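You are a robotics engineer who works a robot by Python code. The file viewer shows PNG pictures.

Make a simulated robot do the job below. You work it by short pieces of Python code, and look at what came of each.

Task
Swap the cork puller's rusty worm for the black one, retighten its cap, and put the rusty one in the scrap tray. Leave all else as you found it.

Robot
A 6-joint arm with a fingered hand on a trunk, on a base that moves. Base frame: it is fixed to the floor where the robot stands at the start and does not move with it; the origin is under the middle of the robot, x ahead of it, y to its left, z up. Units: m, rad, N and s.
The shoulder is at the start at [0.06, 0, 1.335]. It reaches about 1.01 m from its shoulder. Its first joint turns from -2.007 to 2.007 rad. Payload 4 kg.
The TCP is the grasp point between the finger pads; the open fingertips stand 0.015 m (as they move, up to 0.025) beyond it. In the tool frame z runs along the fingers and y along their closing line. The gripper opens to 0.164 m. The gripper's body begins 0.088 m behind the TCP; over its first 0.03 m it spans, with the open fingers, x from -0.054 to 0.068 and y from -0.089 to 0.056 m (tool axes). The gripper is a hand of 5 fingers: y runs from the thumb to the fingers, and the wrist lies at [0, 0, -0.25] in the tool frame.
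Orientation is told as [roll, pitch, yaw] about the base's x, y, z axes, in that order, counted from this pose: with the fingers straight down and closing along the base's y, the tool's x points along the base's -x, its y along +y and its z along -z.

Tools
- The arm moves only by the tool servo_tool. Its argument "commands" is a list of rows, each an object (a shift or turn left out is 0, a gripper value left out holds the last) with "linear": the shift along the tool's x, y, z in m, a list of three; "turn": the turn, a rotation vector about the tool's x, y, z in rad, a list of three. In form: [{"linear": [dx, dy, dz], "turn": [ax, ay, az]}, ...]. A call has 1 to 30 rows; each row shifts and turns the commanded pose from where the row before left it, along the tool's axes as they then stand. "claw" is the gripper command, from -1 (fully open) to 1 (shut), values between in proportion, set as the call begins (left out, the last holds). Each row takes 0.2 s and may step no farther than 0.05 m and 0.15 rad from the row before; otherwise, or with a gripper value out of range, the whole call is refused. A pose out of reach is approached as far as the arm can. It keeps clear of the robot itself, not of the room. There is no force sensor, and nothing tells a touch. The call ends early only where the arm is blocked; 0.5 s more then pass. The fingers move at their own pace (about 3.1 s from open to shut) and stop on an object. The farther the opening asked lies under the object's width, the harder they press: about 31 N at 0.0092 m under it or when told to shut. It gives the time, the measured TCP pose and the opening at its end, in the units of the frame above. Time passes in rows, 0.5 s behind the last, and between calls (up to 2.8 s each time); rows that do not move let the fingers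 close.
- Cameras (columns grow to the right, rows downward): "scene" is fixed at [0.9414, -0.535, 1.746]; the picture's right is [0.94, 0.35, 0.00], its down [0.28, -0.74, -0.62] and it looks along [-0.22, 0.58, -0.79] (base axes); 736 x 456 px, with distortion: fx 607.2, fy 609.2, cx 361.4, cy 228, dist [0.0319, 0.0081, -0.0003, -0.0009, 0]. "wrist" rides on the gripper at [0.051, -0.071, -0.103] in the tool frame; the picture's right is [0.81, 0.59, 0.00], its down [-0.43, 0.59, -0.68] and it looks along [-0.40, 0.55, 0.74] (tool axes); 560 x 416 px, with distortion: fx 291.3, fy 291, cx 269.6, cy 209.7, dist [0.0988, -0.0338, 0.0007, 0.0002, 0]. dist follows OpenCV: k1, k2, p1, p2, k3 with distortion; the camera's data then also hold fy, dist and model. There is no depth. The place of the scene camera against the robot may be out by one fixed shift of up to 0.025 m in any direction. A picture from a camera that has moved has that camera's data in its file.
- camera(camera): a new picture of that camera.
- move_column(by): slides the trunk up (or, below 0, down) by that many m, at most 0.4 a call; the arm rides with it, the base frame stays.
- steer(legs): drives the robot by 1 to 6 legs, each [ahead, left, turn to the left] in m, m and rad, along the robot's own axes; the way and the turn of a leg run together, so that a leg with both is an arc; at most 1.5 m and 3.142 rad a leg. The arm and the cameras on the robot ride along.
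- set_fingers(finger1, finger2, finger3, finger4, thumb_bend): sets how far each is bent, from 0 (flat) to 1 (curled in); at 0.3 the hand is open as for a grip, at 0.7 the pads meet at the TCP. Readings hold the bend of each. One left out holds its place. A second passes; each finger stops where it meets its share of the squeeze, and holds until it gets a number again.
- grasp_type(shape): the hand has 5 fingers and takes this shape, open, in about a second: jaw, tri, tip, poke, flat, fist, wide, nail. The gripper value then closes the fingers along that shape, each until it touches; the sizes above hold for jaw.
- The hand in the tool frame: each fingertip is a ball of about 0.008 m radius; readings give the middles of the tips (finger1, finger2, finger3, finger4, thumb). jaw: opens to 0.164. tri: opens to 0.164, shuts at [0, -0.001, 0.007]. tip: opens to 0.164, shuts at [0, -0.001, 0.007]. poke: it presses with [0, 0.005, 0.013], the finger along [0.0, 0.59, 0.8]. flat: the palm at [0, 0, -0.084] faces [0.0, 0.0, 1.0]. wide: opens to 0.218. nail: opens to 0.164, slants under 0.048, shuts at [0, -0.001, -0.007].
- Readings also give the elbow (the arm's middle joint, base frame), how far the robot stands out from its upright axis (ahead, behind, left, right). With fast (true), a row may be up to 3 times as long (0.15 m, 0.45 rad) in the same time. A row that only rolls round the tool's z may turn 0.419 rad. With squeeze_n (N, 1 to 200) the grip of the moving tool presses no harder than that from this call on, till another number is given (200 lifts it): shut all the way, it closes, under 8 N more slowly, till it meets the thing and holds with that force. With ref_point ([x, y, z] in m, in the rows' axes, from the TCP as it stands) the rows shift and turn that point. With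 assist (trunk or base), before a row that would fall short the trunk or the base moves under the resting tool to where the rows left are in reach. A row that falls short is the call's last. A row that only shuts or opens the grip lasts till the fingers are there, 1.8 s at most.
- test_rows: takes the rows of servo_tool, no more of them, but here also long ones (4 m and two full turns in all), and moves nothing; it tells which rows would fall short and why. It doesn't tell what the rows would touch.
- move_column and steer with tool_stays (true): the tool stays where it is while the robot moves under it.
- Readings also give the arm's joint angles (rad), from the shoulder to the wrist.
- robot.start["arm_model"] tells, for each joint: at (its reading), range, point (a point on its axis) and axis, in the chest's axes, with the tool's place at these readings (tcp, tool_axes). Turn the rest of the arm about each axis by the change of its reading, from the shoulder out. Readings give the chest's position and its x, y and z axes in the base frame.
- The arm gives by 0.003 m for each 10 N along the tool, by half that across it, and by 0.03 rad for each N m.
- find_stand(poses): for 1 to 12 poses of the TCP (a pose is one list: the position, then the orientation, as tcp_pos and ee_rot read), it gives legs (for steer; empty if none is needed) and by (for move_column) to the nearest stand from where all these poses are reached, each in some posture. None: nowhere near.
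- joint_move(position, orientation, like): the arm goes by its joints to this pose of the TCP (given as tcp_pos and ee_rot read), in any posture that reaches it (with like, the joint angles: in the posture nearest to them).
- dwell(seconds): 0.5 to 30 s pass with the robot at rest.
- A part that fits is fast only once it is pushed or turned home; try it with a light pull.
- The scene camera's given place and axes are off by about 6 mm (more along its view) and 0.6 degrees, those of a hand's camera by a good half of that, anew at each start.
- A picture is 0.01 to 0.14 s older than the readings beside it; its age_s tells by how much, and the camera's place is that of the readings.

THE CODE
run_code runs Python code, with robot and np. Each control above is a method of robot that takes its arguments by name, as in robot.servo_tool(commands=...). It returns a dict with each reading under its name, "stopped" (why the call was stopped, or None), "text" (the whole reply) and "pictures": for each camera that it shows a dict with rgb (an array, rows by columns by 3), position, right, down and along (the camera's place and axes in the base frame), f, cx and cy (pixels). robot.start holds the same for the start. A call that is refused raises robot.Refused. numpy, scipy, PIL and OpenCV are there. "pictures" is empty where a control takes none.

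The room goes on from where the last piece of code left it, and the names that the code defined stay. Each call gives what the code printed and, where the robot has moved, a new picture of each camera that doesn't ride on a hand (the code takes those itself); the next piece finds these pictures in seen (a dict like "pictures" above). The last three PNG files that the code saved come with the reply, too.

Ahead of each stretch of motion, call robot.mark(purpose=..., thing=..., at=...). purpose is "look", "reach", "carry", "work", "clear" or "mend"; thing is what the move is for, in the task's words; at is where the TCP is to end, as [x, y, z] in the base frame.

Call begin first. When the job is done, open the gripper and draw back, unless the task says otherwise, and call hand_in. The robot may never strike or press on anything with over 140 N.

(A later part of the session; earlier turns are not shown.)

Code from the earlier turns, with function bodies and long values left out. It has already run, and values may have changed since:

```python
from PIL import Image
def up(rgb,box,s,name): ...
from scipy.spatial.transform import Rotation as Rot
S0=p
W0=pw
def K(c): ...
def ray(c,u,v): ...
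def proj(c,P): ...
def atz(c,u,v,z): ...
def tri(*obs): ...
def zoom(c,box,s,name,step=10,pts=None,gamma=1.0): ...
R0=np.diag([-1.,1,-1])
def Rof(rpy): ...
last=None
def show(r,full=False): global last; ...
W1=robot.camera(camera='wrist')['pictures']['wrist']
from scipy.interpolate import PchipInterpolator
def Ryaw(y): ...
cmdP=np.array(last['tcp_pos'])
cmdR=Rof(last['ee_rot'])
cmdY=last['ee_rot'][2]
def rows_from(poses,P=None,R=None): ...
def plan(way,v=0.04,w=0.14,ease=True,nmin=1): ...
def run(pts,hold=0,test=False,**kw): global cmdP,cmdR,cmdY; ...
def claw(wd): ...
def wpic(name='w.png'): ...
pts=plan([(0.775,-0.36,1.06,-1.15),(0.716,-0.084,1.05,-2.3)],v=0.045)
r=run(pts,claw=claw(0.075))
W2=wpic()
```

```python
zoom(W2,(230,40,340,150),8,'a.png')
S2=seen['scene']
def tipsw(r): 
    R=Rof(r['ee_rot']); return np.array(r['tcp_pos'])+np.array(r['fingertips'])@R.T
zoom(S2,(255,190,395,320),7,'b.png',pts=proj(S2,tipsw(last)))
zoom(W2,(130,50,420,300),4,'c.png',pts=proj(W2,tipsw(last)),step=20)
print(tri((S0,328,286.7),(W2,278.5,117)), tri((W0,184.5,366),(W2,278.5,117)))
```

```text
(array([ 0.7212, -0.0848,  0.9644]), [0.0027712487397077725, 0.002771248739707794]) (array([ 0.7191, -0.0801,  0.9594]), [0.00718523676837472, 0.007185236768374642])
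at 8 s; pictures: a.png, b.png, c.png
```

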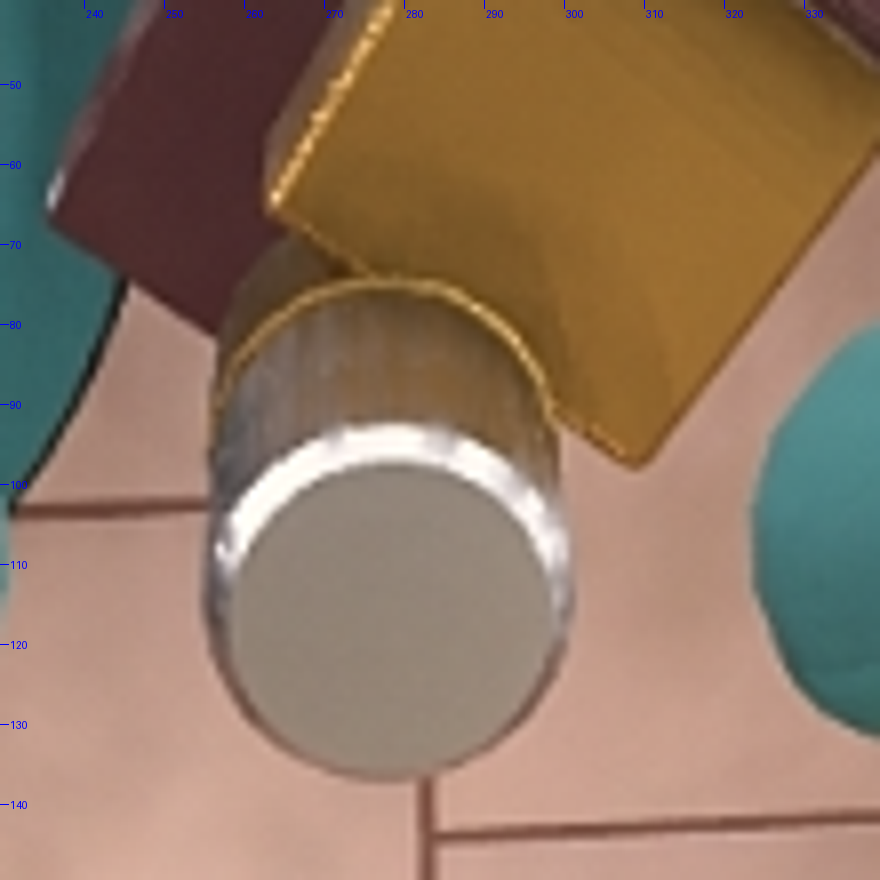

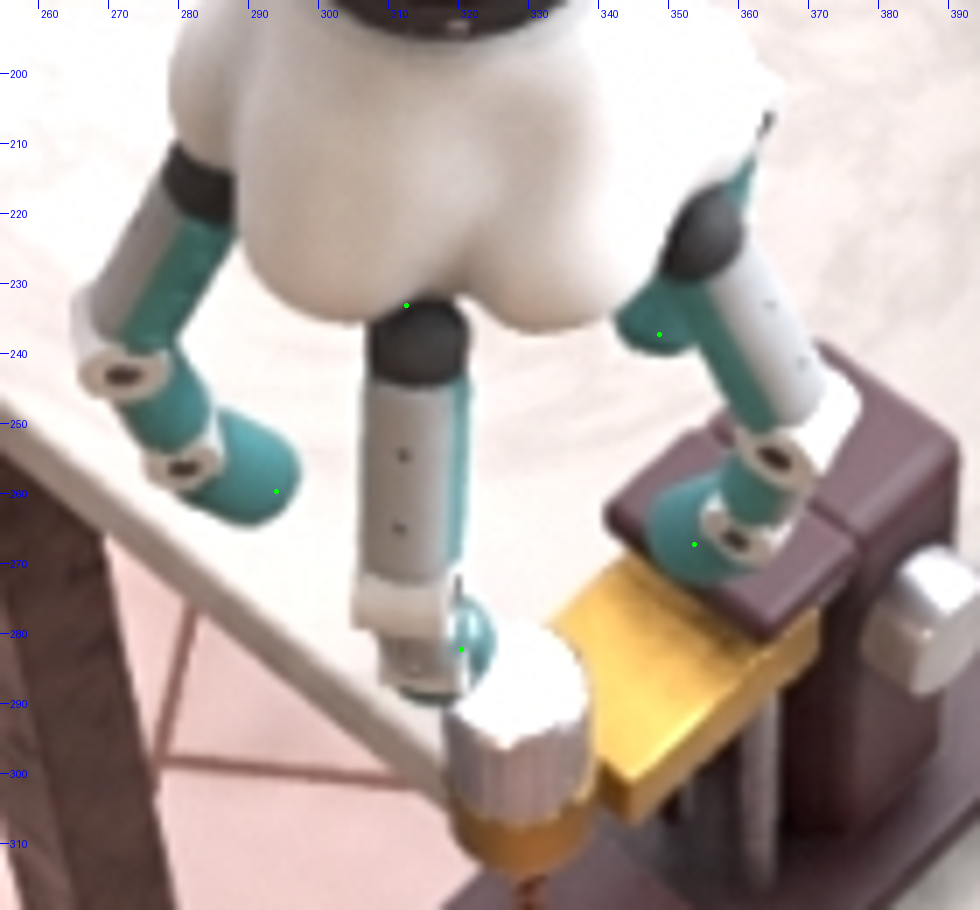

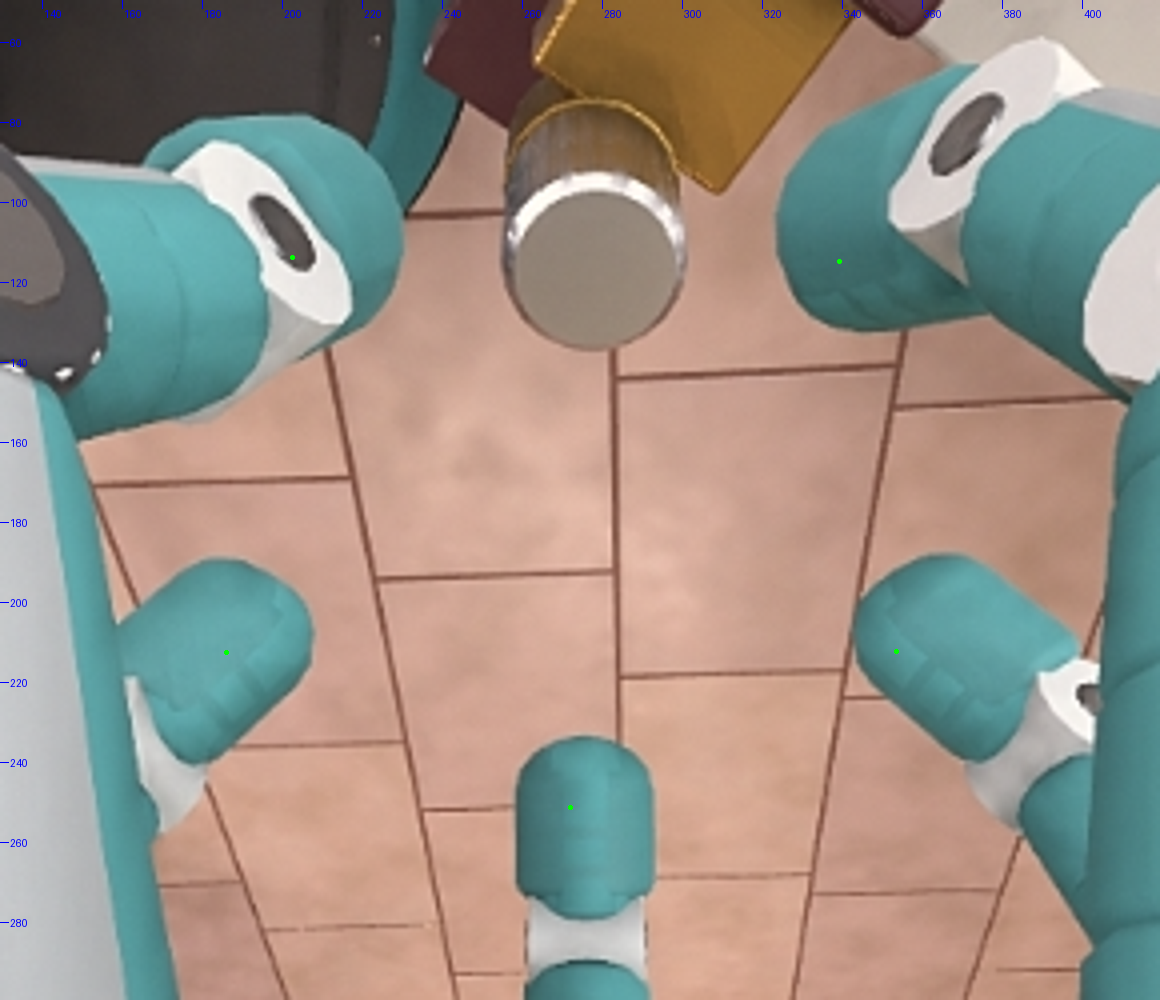

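```python
def sync(rot=True):
    global cmdP,cmdR,cmdY
    cmdP=np.array(last['tcp_pos'])
    if rot:
        cmdR=Rof(last['ee_rot']); y=last['ee_rot'][2]; cmdY=y+2*np.pi*round((cmdY-y)/(2*np.pi))
sync()
robot.mark(purpose='reach',thing="cork puller's cap",at=[0.719,-0.085,0.992])
r=run(plan([(0.719,-0.085,0.992,-3.8)]),claw=claw(0.06))
W3=wpic()
zoom(W3,(220,90,340,210),8,'a.png')
```

```text
t 10.4 tcp [0.7178, -0.0848, 0.9927] rot [0.007, 0.002, 2.484] w 0.06 q [-0.614, 0.492, 0.0, 2.417, -0.007, 0.234, 2.854] stopped None
at 10 s; pictures: scene, w.png, a.png
```

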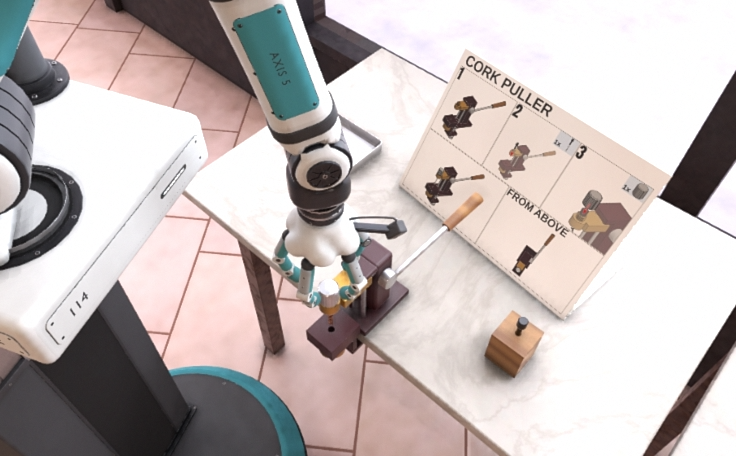

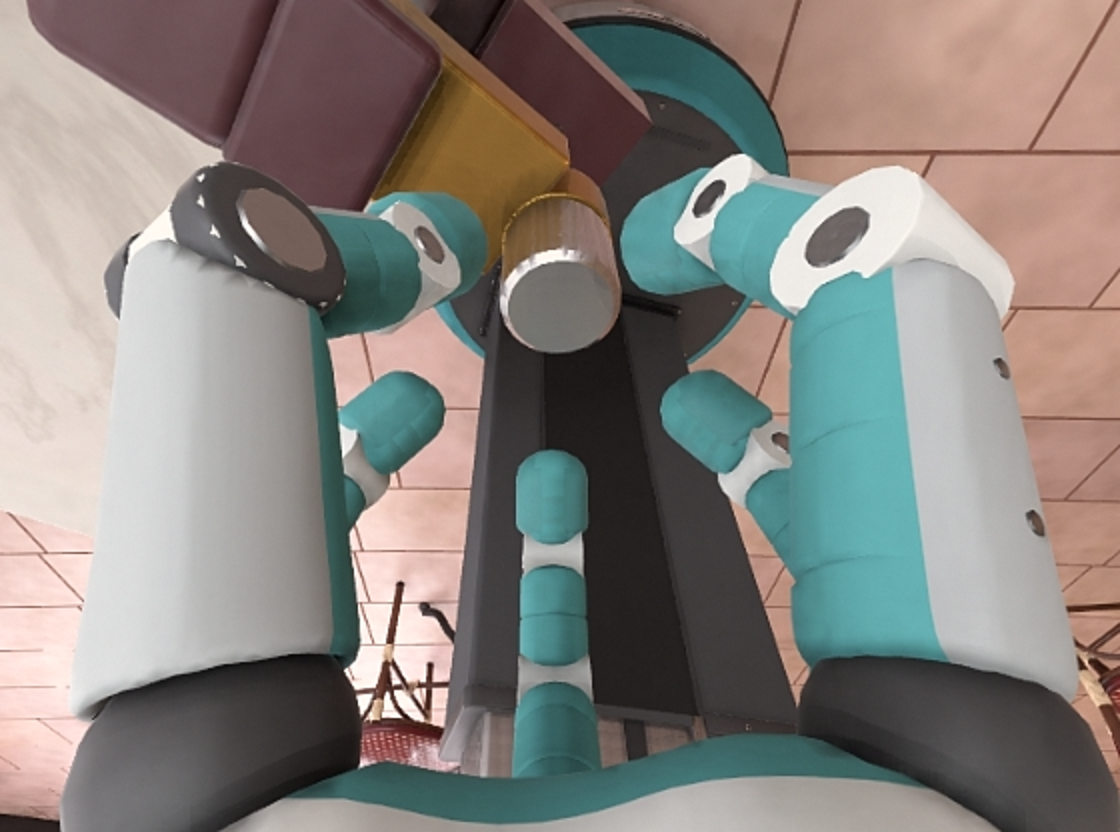

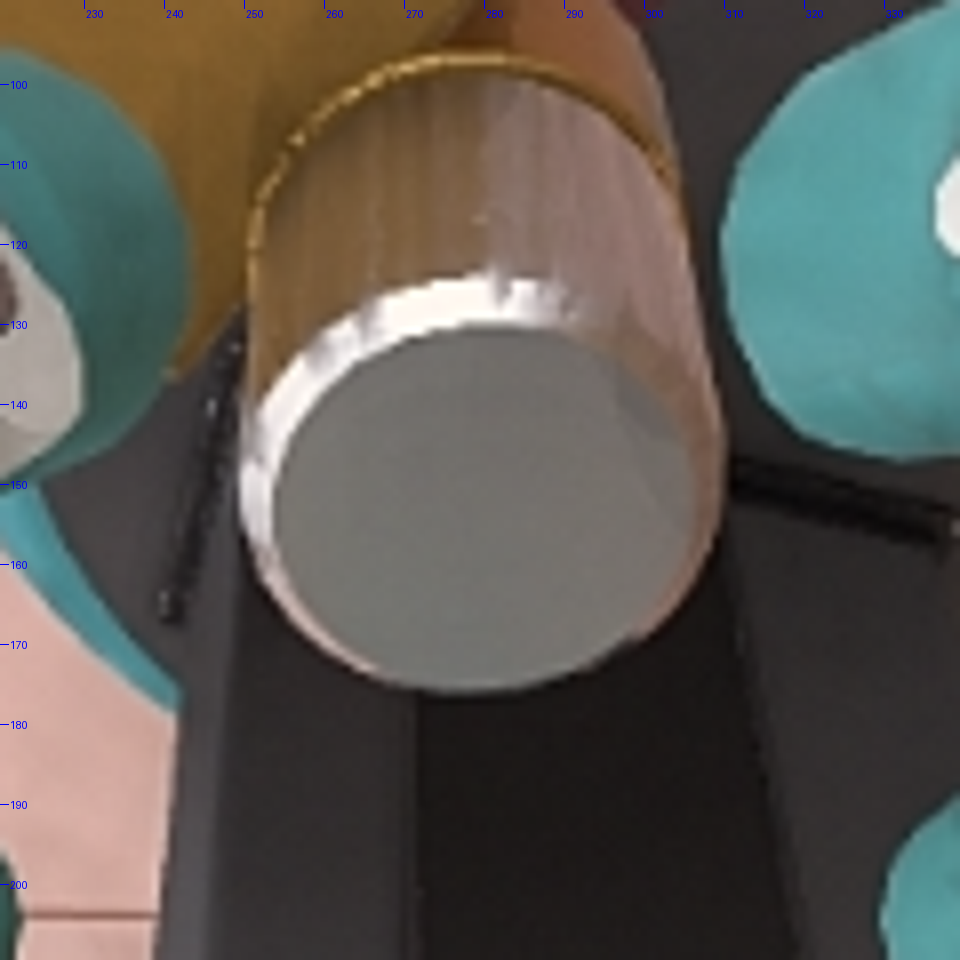

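```python
zoom(W3,(190,0,340,110),7,'a.png',gamma=0.7)
zoom(W2,(225,0,420,110),6,'b.png',gamma=0.7)
zoom(W1,(295,315,375,385),12,'c.png',gamma=0.8)
```

```text
at 10 s; pictures: a.png, b.png, c.png
```

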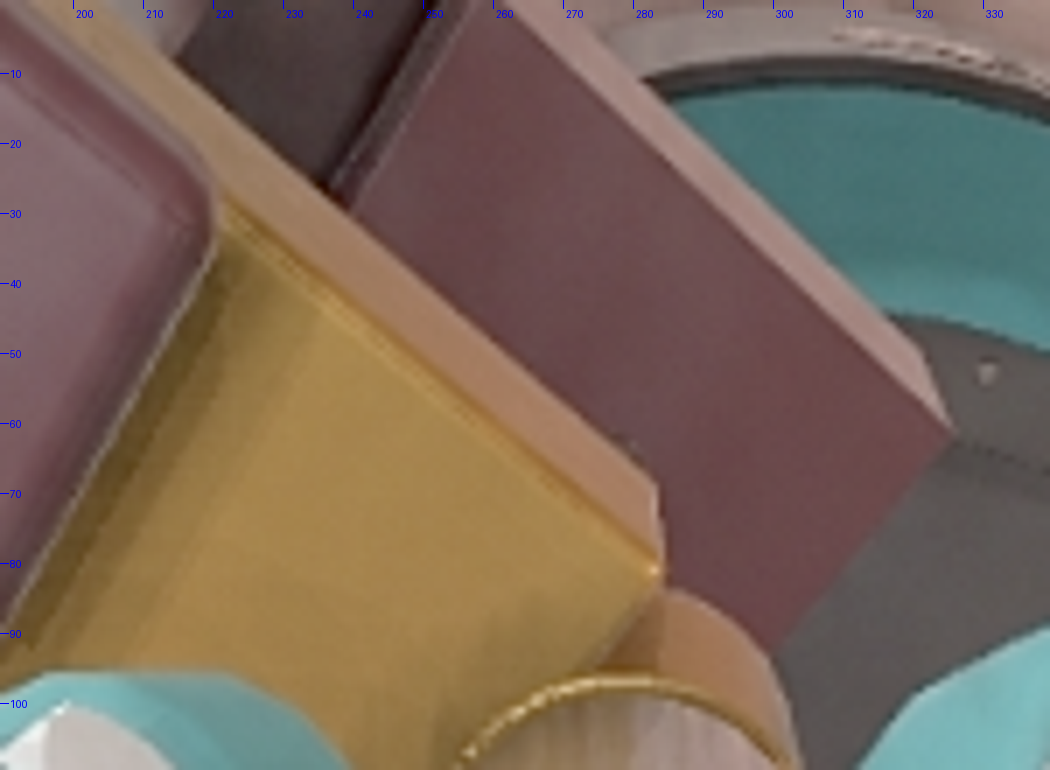

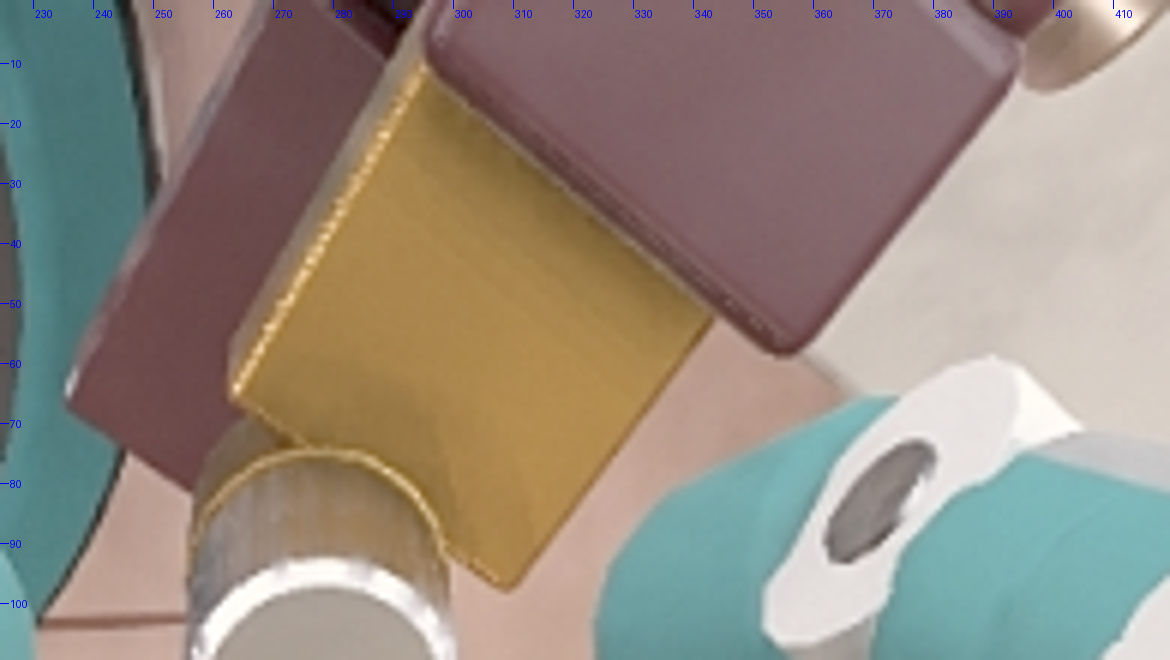

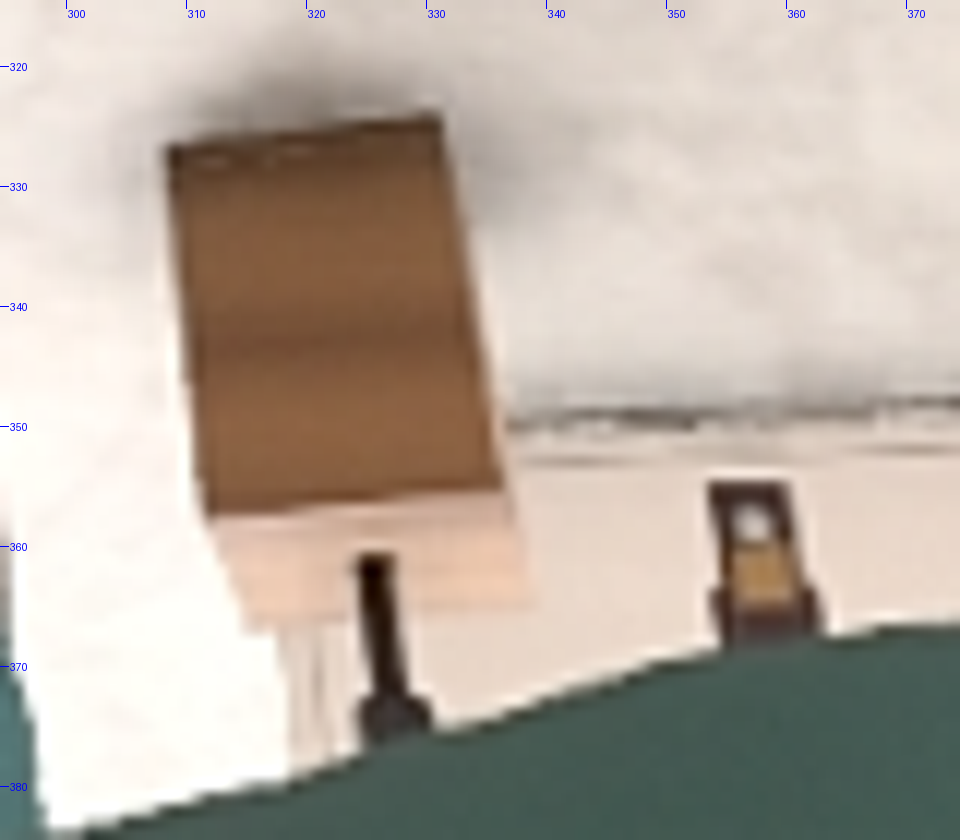

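```python
from scipy.optimize import least_squares
cams={'S':S0,'W0':W0,'W1':W1,'W2':W2,'W3':W3}
obs={
'cap':[('S',328,286.7,1),('W2',278.6,116.8,.5),('W3',279.8,152.6,.5),('W0',184.5,366,2)],
'goldR':[('S',344.5,300.3,.7),('W2',309,98.3,.7),('W3',284,81.3,.7)],
'goldL':[('W2',263,65.8,.7),('W0',198.5,346.5,1)],
'plateR':[('S',331,351,.7),('W0',175.5,290,.7),('W3',325.7,61,.6)],
'plateL':[('S',305.8,330.3,.7),('W0',203.3,285.5,.7),('W2',235.3,67,.7)],
'hole':[('S',330.6,328.8,.4),('W0',195.2,295.8,.4)],
'blkTL':[('S',491.5,334.5,.6),('W1',336.5,355.2,.6),('W2',530.5,33,1)],
'blkTR':[('S',523.5,357.5,.6),('W1',311.5,357.7,.6)],
'blkBL':[('S',484,355,.7),('W1',331.2,324,.7)],
'blkBR':[('S',513.5,377.5,.7),('W1',308.3,326.5,.7)],
'blkhole':[('S',517.6,332.7,.6),('W1',325.7,361.3,.7)],
'cardcap':[('S',517.8,269.6,.6),('W1',357.2,357.9,.6)],
}
def adj(c,t,rv):
    M=np.array([c['right'],c['down'],c['along']]).T
    U,_,Vt=np.linalg.svd(M); M=U@Vt
    M2=M@Rot.from_rotvec(rv).as_matrix()
    d=dict(c); d['position']=np.array(c['position'])+M@t; d['right'],d['down'],d['along']=M2.T
    return d
def BA(verbose=True,extra=None):
    global calS,calW,PT,CC
    names=list(obs); wn=[k for k in cams if k!='S']
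    X0=[tri(*[(cams[o[0]],o[1],o[2]) for o in obs[n]])[0] for n in names]
    x0=np.r_[np.zeros(12+6*len(wn)),np.ravel(X0)]
    def getc(x):
        C={'S':adj(S0,x[0:3],x[3:6])}
        for i,k in enumerate(wn):
            e=x[12+6*i:18+6*i]; c=adj(cams[k],x[6:9],x[9:12])
            # pose noise about the TCP
            T=cams[k].get('tcp',np.array(cams[k]['position'])+0.13*np.array(cams[k]['along']))
            Rn=Rot.from_rotvec(e[3:]).as_matrix()
            c['position']=T+e[:3]+Rn@(c['position']-T)
            for a in('right','down','along'): c[a]=Rn@c[a]
            C[k]=c
        return C
    def res(x):
        C=getc(x); P=x[12+6*len(wn):].reshape(-1,3); out=[x[0:3]/0.012,x[3:6]/0.008,x[6:9]/0.003,x[9:12]/0.005]
        for i in range(len(wn)): out+= [x[12+6*i:15+6*i]/0.0006,x[15+6*i:18+6*i]/0.003]
        for n,Pn in zip(names,P):
            for k,u,v,s in obs[n]: out.append((proj(C[k],Pn)-(u,v))/s)
        if extra: out+=extra(x,C,dict(zip(names,P)))
        return np.concatenate([np.atleast_1d(o) for o in out])
    s=least_squares(res,x0,x_scale=0.001,loss='soft_l1',f_scale=2)
    x=s.x; calS=x[:6]; calW=x[6:12]; CC=getc(x); PT=dict(zip(names,x[12+6*len(wn):].reshape(-1,3)))
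    cov=np.sqrt(np.diag(np.linalg.inv(s.jac.T@s.jac)))
    if verbose:
        print('cost',s.cost,'S',calS,'W',calW,'sdW',cov[6:12])
        for i,n in enumerate(names): print(n,PT[n],'sd',cov[12+6*len(wn)+3*i:][:3],[ (k,np.round(proj(CC[k],PT[n])-(u,v),1).tolist()) for k,u,v,_ in obs[n]])
BA()
```

```text
cost 80.72313422266922 S [ 0.0048  0.0054  0.0429 -0.0103 -0.0005  0.0043] W [-0.0052 -0.0015 -0.0034  0.0144  0.0055 -0.0004] sdW [0.0013 0.0025 0.0029 0.0056 0.0038 0.0043]
cap [ 0.7223 -0.0842  0.9517] sd [0.0009 0.0009 0.0043] [('S', [-1.2, -2.4]), ('W2', [-0.2, -0.0]), ('W3', [0.1, -0.2]), ('W0', [-4.6, 1.4])]
goldR [ 0.748  -0.0797  0.9158] sd [0.0012 0.001  0.0048] [('S', [0.4, -0.6]), ('W2', [-0.6, 0.0]), ('W3', [0.2, -0.2])]
goldL [ 0.7071 -0.064   0.9149] sd [0.0012 0.0014 0.0051] [('W2', [0.1, 0.1]), ('W0', [0.5, -0.0])]
plateR [ 0.7422 -0.1235  0.816 ] sd [0.0015 0.0013 0.0055] [('S', [2.0, 2.2]), ('W0', [-0.9, 0.3]), ('W3', [-0.7, 0.6])]
plateL [ 0.6847 -0.0998  0.8145] sd [0.0018 0.0013 0.0055] [('S', [0.2, -0.4]), ('W0', [0.5, -0.4]), ('W2', [0.1, 0.4])]
hole [ 0.7225 -0.0852  0.8171] sd [0.0016 0.0015 0.0054] [('S', [-0.0, 0.0]), ('W0', [0.0, 0.0])]
blkTL [ 0.9695 -0.0101  0.8257] sd [0.003  0.0021 0.007 ] [('S', [-1.5, 0.4]), ('W1', [0.2, -1.2]), ('W2', [10.9, 0.5])]
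blkTR [ 1.0274 -0.0322  0.829 ] sd [0.0035 0.0036 0.008 ] [('S', [0.1, 0.1]), ('W1', [0.2, 0.0])]
blkBL [ 0.9715 -0.0071  0.7481] sd [0.0031 0.0041 0.0091] [('S', [0.1, 0.1]), ('W1', [0.1, 0.0])]
blkBR [ 1.0271 -0.0305  0.7493] sd [0.0036 0.0041 0.0089] [('S', [0.2, 0.2]), ('W1', [0.5, 0.1])]
blkhole [1.0103 0.0086 0.8267] sd [0.0034 0.004  0.0085] [('S', [0.0, 0.0]), ('W1', [0.0, 0.0])]
cardcap [0.9892 0.1762 0.7625] sd [0.0039 0.0068 0.0107] [('S', [-0.2, -0.2]), ('W1', [-0.5, -0.0])]
at 10 s; pictures: none, as the robot has not moved
```

```python
obs['blkTL']=obs['blkTL'][:2]; obs['blkBL'].append(('W2',530.5,33,1))
obs['cap']=obs['cap'][:3]
BA()
zoom(W2,(500,0,560,80),10,'a.png',gamma=0.7)
```

```text
cost 2.6313114493781393 S [ 0.0006  0.0014  0.0071 -0.0027  0.002   0.0002] W [-0.0015  0.0007  0.0002 -0.0029 -0.0059  0.0031] sdW [0.0011 0.0022 0.0024 0.0037 0.0031 0.0041]
cap [ 0.722  -0.0863  0.9621] sd [0.0008 0.0007 0.0035] [('S', [0.2, -0.3]), ('W2', [-0.0, -0.0]), ('W3', [0.0, -0.0])]
goldR [ 0.7456 -0.0821  0.929 ] sd [0.0008 0.0008 0.0038] [('S', [-0.3, 0.1]), ('W2', [0.2, -0.1]), ('W3', [0.0, 0.0])]
goldL [ 0.7067 -0.0676  0.9271] sd [0.0009 0.0011 0.0042] [('W2', [-0.0, -0.0]), ('W0', [-0.3, 0.0])]
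plateR [ 0.7375 -0.1246  0.8307] sd [0.001  0.001  0.0042] [('S', [0.3, 0.3]), ('W0', [0.0, 0.1]), ('W3', [-0.1, 0.1])]
plateL [ 0.6827 -0.1036  0.8306] sd [0.0011 0.001  0.0042] [('S', [0.0, -0.2]), ('W0', [-0.1, -0.2]), ('W2', [0.0, 0.0])]
hole [ 0.721  -0.0874  0.8316] sd [0.0011 0.0013 0.0042] [('S', [-0.0, 0.0]), ('W0', [0.0, 0.0])]
blkTL [ 0.9744 -0.0253  0.8701] sd [0.0023 0.003  0.0052] [('S', [-0.1, -0.1]), ('W1', [-0.2, -0.0])]
blkTR [ 1.0296 -0.047   0.8706] sd [0.0026 0.003  0.0052] [('S', [-0.1, -0.1]), ('W1', [-0.2, -0.0])]
blkBL [ 0.9742 -0.0252  0.7966] sd [0.0022 0.0019 0.0048] [('S', [-0.0, 0.2]), ('W1', [0.0, 0.2]), ('W2', [-0.0, -0.1])]
blkBR [ 1.0289 -0.047   0.7962] sd [0.0027 0.0033 0.0058] [('S', [-0.0, -0.0]), ('W1', [-0.0, -0.0])]
blkhole [ 1.0127 -0.0075  0.87  ] sd [0.0026 0.0033 0.0055] [('S', [-0.0, -0.0]), ('W1', [-0.0, -0.0])]
cardcap [0.9919 0.1519 0.8167] sd [0.0029 0.0049 0.0065] [('S', [0.1, 0.1]), ('W1', [0.2, 0.0])]
at 10 s; pictures: a.png
```

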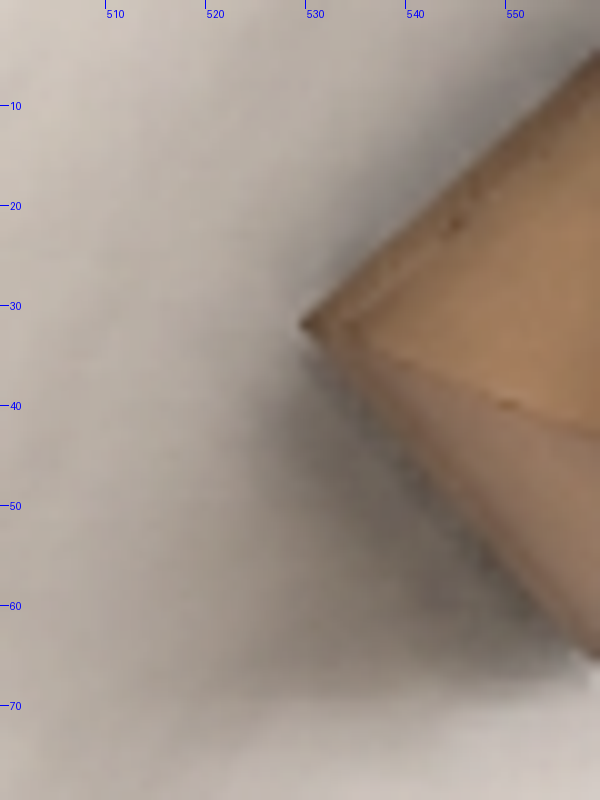

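```python
cmdP=np.array(last['tcp_pos'])   # keep the commanded orientation
robot.mark(purpose='reach',thing="cork puller's cap",at=[0.722,-0.0865,0.956])
r=run(plan([(0.722,-0.0865,0.975,-3.8),(0.722,-0.0865,0.956,-3.8)],v=0.015))
W4=wpic()
zoom(W4,(200,130,360,280),6,'a.png')
print(r['text'])
```

```text
t 11.5 tcp [0.7229, -0.0854, 0.9563] rot [0.006, 0.001, 2.487] w 0.06 q [-0.606, 0.618, 0.0, 2.374, -0.014, 0.154, 2.847] stopped None
time: 11.5
tcp_pos: [0.7229, -0.0854, 0.9563]
ee_rot: [0.006, 0.001, 2.487]
gripper_width: 0.06
shape: jaw
bend: [0.55, 0.56, 0.55, 0.56, 0.55]
fingertips: [[0.036, -0.0127, 0.0065], [0.0216, 0.0299, 0.0061], [-0.022, 0.0307, 0.0064], [-0.0345, -0.0111, 0.0071], [0.0004, -0.038, 0.006]]
joint angles: [-0.606, 0.618, 0.0, 2.374, -0.014, 0.154, 2.847]
elbow: [0.6424, -0.1422, 1.6016]
joints allow a turn about the tool's z of: [0.175, -5.934]
trunk travel left (down, up): [-0.863, 0.127]
robot x, y, heading: [0.3841, -0.2744, 0.004]
stands out: [0.45, 0.328, 0.308, 0.308]
chest position: [0.3885, -0.2755, 1.3361]
chest axes: [[1.0, 0.0031, -0.0011], [-0.0031, 1.0, -0.0018], [0.0011, 0.0019, 1.0]]
at 12 s; pictures: scene, w.png, a.png
```

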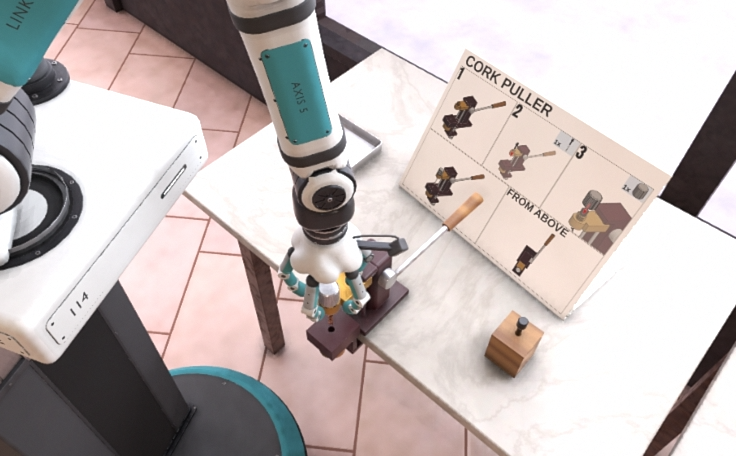

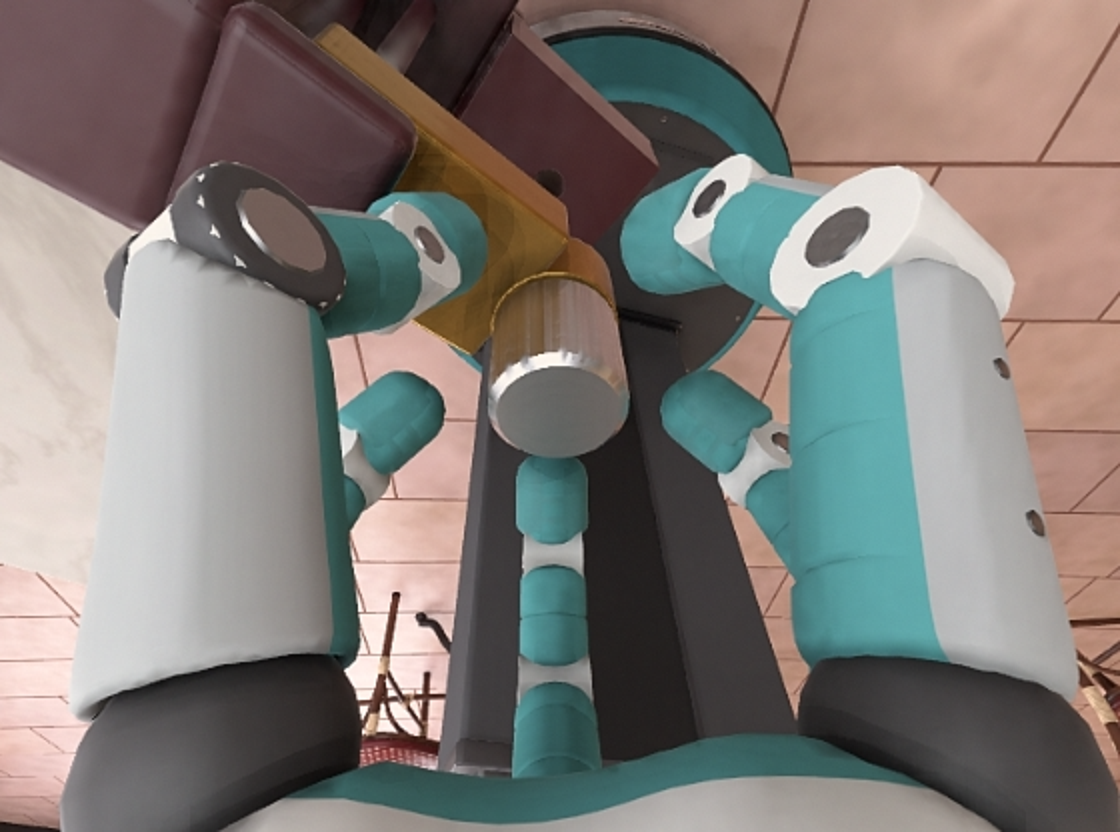

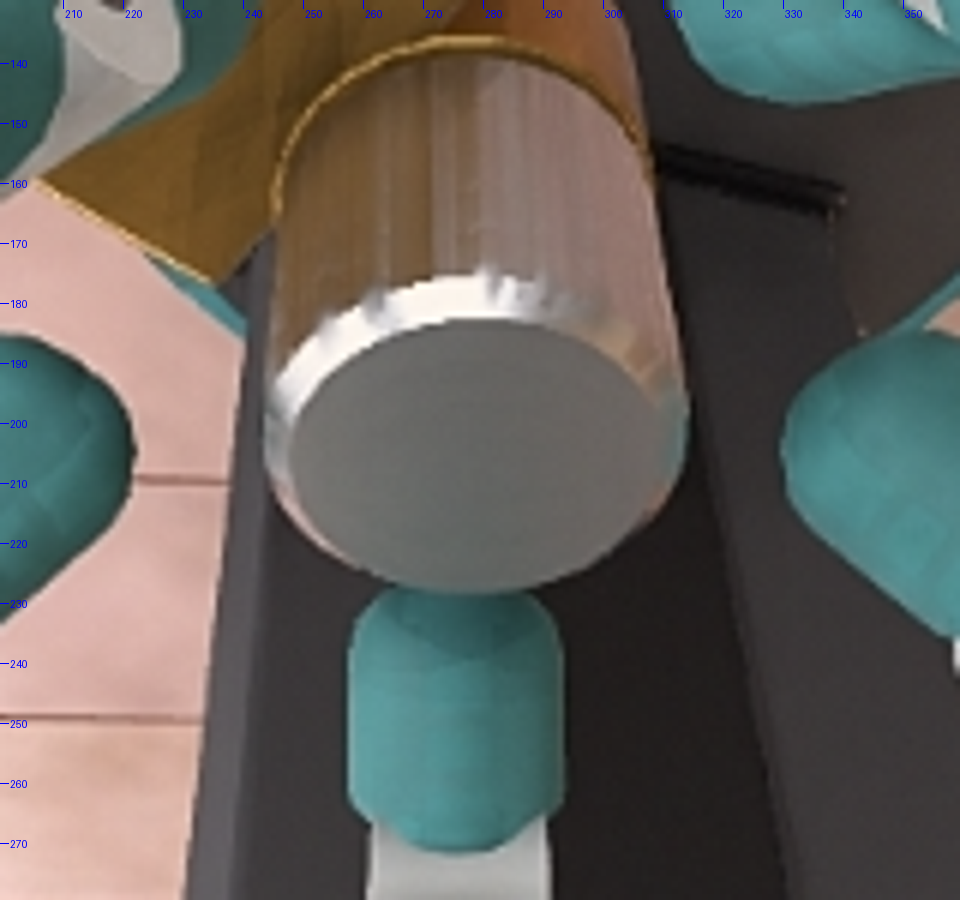

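```python
cams['W4']=W4
obs['cap'].append(('W4',279.0,204.5,.6)); obs['goldL'].append(('W4',234.8,177.3,.7))
BA()
robot.mark(purpose='reach',thing="cork puller's cap",at=[0.722,-0.0868,0.956])
cmdP=np.array(last['tcp_pos'])
r=run(plan([(PT['cap'][0],PT['cap'][1],0.956,-3.8)]),hold=6,claw=1.0)
print(r['text'])
W5=wpic()
```

```text
cost 3.974034320393544 S [ 0.0003  0.0025  0.0085 -0.0011  0.0021  0.0005] W [-0.0018  0.0007 -0.     -0.0049 -0.005   0.0033] sdW [0.001  0.0022 0.0023 0.0035 0.003  0.0041]
cap [ 0.7219 -0.0865  0.9627] sd [0.0007 0.0006 0.0034] [('S', [0.1, -0.1]), ('W2', [-0.0, 0.1]), ('W3', [0.2, 0.0]), ('W4', [-0.3, -0.1])]
goldR [ 0.7455 -0.0822  0.9299] sd [0.0008 0.0007 0.0037] [('S', [-0.3, 0.2]), ('W2', [0.2, -0.0]), ('W3', [-0.0, 0.1])]
goldL [ 0.7065 -0.0669  0.93  ] sd [0.0009 0.0008 0.0036] [('W2', [-0.1, -0.3]), ('W0', [-0.0, 0.7]), ('W4', [0.3, -0.0])]
plateR [ 0.7374 -0.1246  0.8326] sd [0.0009 0.0009 0.004 ] [('S', [0.3, 0.3]), ('W0', [0.0, 0.1]), ('W3', [-0.1, 0.1])]
plateL [ 0.6828 -0.1036  0.8324] sd [0.0011 0.001  0.004 ] [('S', [0.0, -0.3]), ('W0', [-0.1, -0.2]), ('W2', [0.0, 0.0])]
hole [ 0.721  -0.0874  0.8336] sd [0.0011 0.0012 0.004 ] [('S', [0.0, -0.0]), ('W0', [-0.0, -0.0])]
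blkTL [ 0.9736 -0.0259  0.8721] sd [0.0022 0.0029 0.0051] [('S', [-0.1, -0.1]), ('W1', [-0.1, -0.0])]
blkTR [ 1.0286 -0.0477  0.8726] sd [0.0025 0.003  0.0051] [('S', [-0.1, -0.1]), ('W1', [-0.2, -0.0])]
blkBL [ 0.9734 -0.0255  0.7984] sd [0.0021 0.0019 0.0047] [('S', [-0.0, 0.2]), ('W1', [0.1, 0.1]), ('W2', [0.0, -0.1])]
blkBR [ 1.0279 -0.0474  0.7983] sd [0.0026 0.0033 0.0057] [('S', [0.0, 0.0]), ('W1', [0.0, 0.0])]
blkhole [ 1.0118 -0.0082  0.8721] sd [0.0025 0.0033 0.0054] [('S', [-0.0, -0.0]), ('W1', [-0.0, -0.0])]
cardcap [0.991  0.1507 0.8192] sd [0.0029 0.0049 0.0064] [('S', [0.1, 0.1]), ('W1', [0.2, 0.0])]
t 13.5 tcp [0.7222, -0.0873, 0.954] rot [0.004, 0.001, 2.485] w 0.0267 q [-0.602, 0.62, 0.0, 2.377, -0.01, 0.147, 2.843] stopped None
time: 13.5
tcp_pos: [0.7222, -0.0873, 0.954]
ee_rot: [0.004, 0.001, 2.485]
gripper_width: 0.0267
shape: jaw
bend: [0.64, 0.65, 0.65, 0.64, 0.63]
fingertips: [[0.0192, -0.0063, 0.0057], [0.0112, 0.0156, 0.0062], [-0.012, 0.0158, 0.0061], [-0.019, -0.0055, 0.0068], [0.0001, -0.0204, 0.0056]]
joint angles: [-0.602, 0.62, 0.0, 2.377, -0.01, 0.147, 2.843]
elbow: [0.6385, -0.145, 1.5995]
joints allow a turn about the tool's z of: [0.175, -5.934]
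trunk travel left (down, up): [-0.863, 0.127]
robot x, y, heading: [0.3842, -0.2744, 0.004]
stands out: [0.45, 0.328, 0.309, 0.308]
chest position: [0.3876, -0.2752, 1.3346]
chest axes: [[1.0, 0.0031, -0.0013], [-0.0031, 1.0, -0.002], [0.0013, 0.002, 1.0]]
at 14 s; pictures: scene, w.png
```

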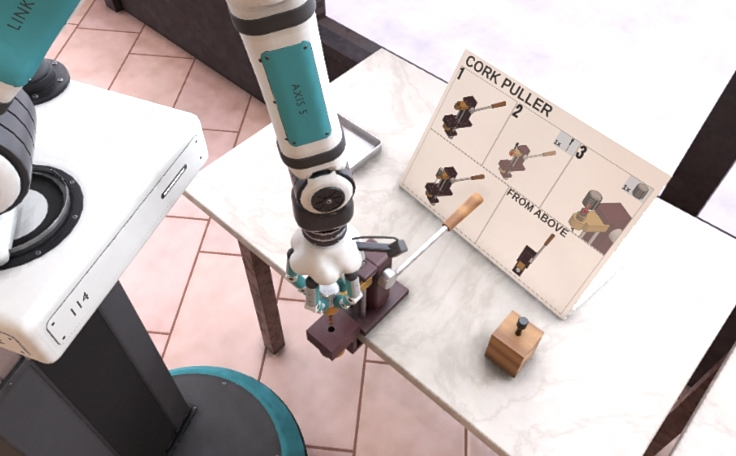

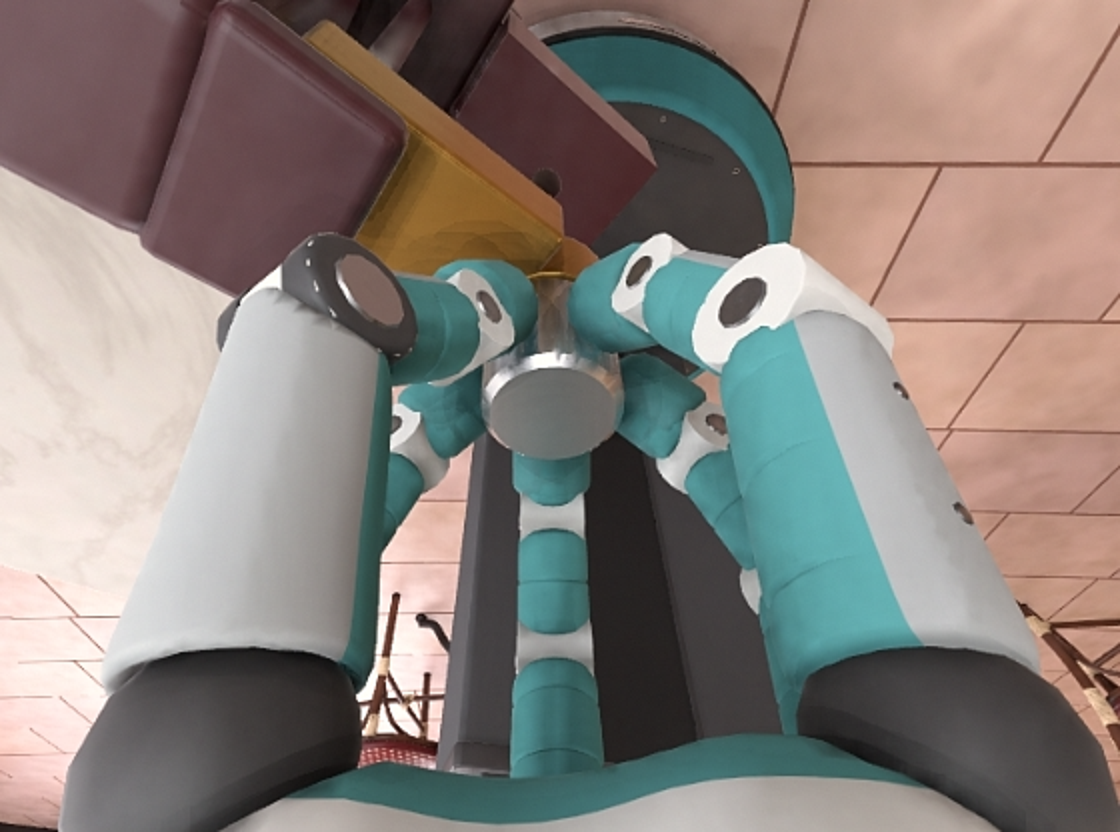

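```python
robot.mark(purpose='work',thing="cork puller's cap",at=[0.722,-0.0865,0.9575])
r=run(plan([(cmdP[0],cmdP[1],cmdP[2]+0.0015,-0.7)],w=0.148))
print(r['fingertips'],r['chest position'])
W6=wpic()
zoom(seen['scene'],(280,250,400,370),8,'a.png')
```

```text
t 18.4 tcp [0.7224, -0.0856, 0.955] rot [-0.004, -0.003, -0.694] w 0.0264 q [-0.604, 0.616, 0.0, 2.379, -0.028, 0.147, -0.241] stopped None
[[0.0192, -0.0063, 0.0057], [0.0112, 0.0156, 0.0062], [-0.012, 0.0158, 0.0061], [-0.019, -0.0055, 0.0068], [0.0001, -0.0204, 0.0056]] [0.3878, -0.2751, 1.3347]
at 18 s; pictures: scene, w.png, a.png
```

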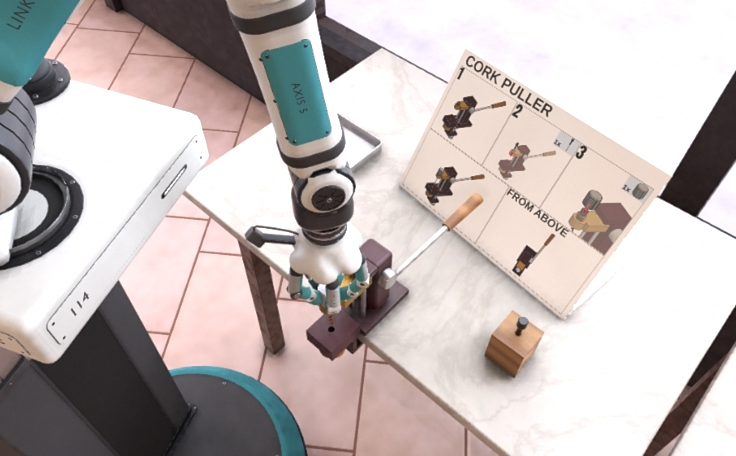

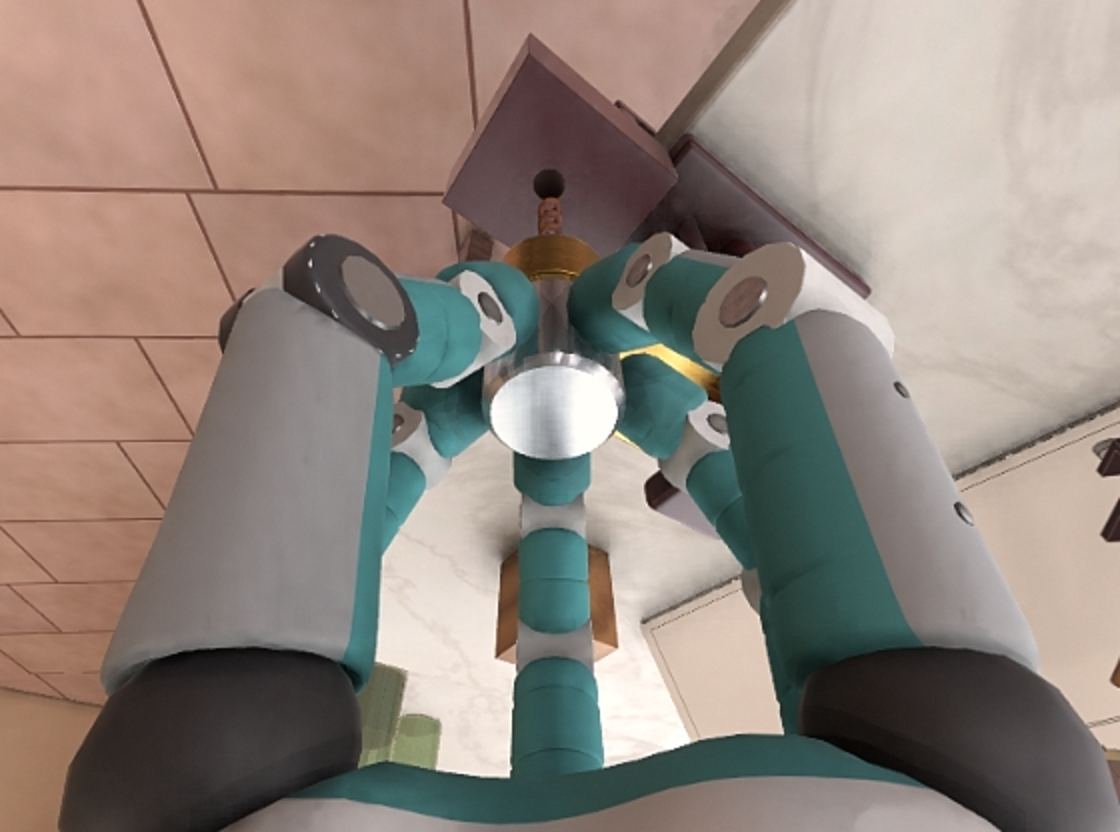

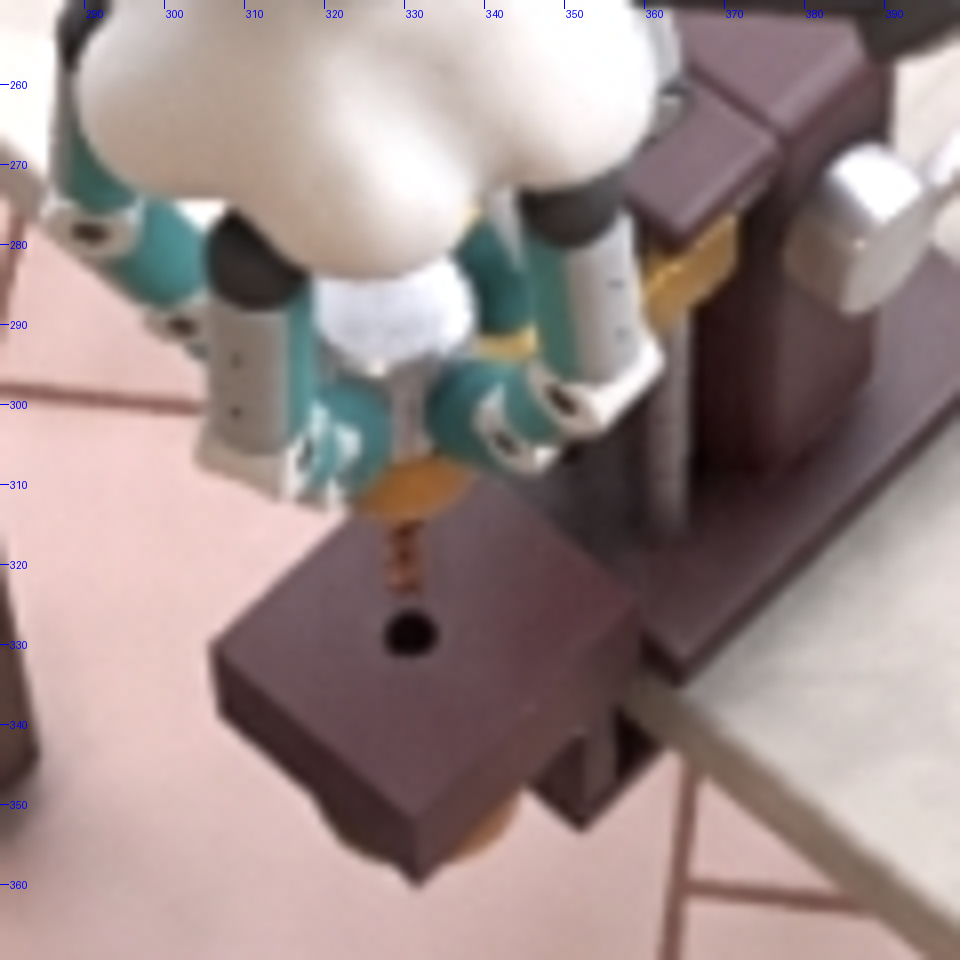

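```python
robot.mark(purpose='work',thing="cork puller's cap",at=[0.722,-0.0865,0.959])
r=run(plan([(cmdP[0],cmdP[1],cmdP[2]+0.002,1.93)],w=0.148))
print(r['fingertips'],r['chest position'])
W7=wpic()
def strip(cs,box,s,name,gamma=1):
    ims=[]
    for c in cs:
        zoom(c,box,s,'_t.png',gamma=gamma); ims.append(np.array(Image.open('_t.png').convert('RGB')))
    Image.fromarray(np.hstack(ims)).save(name)
    import os; os.remove('_t.png')
strip([W5,W6,W7],(240,80,312,240),6,'a.png',0.8)
strip([S0,seen['scene']],(300,265,365,340),9,'b.png')
```

```text
t 22.6 tcp [0.7217, -0.0869, 0.9572] rot [-0.003, 0.001, 1.937] w 0.0264 q [-0.602, 0.611, 0.0, 2.384, 0.002, 0.14, -2.906] stopped None
[[0.0192, -0.0063, 0.0057], [0.012, 0.0161, 0.0053], [-0.0107, 0.0155, 0.0052], [-0.019, -0.0055, 0.0068], [0.0001, -0.0204, 0.0056]] [0.388, -0.2749, 1.3346]
at 23 s; pictures: scene, w.png, a.png, b.png
```

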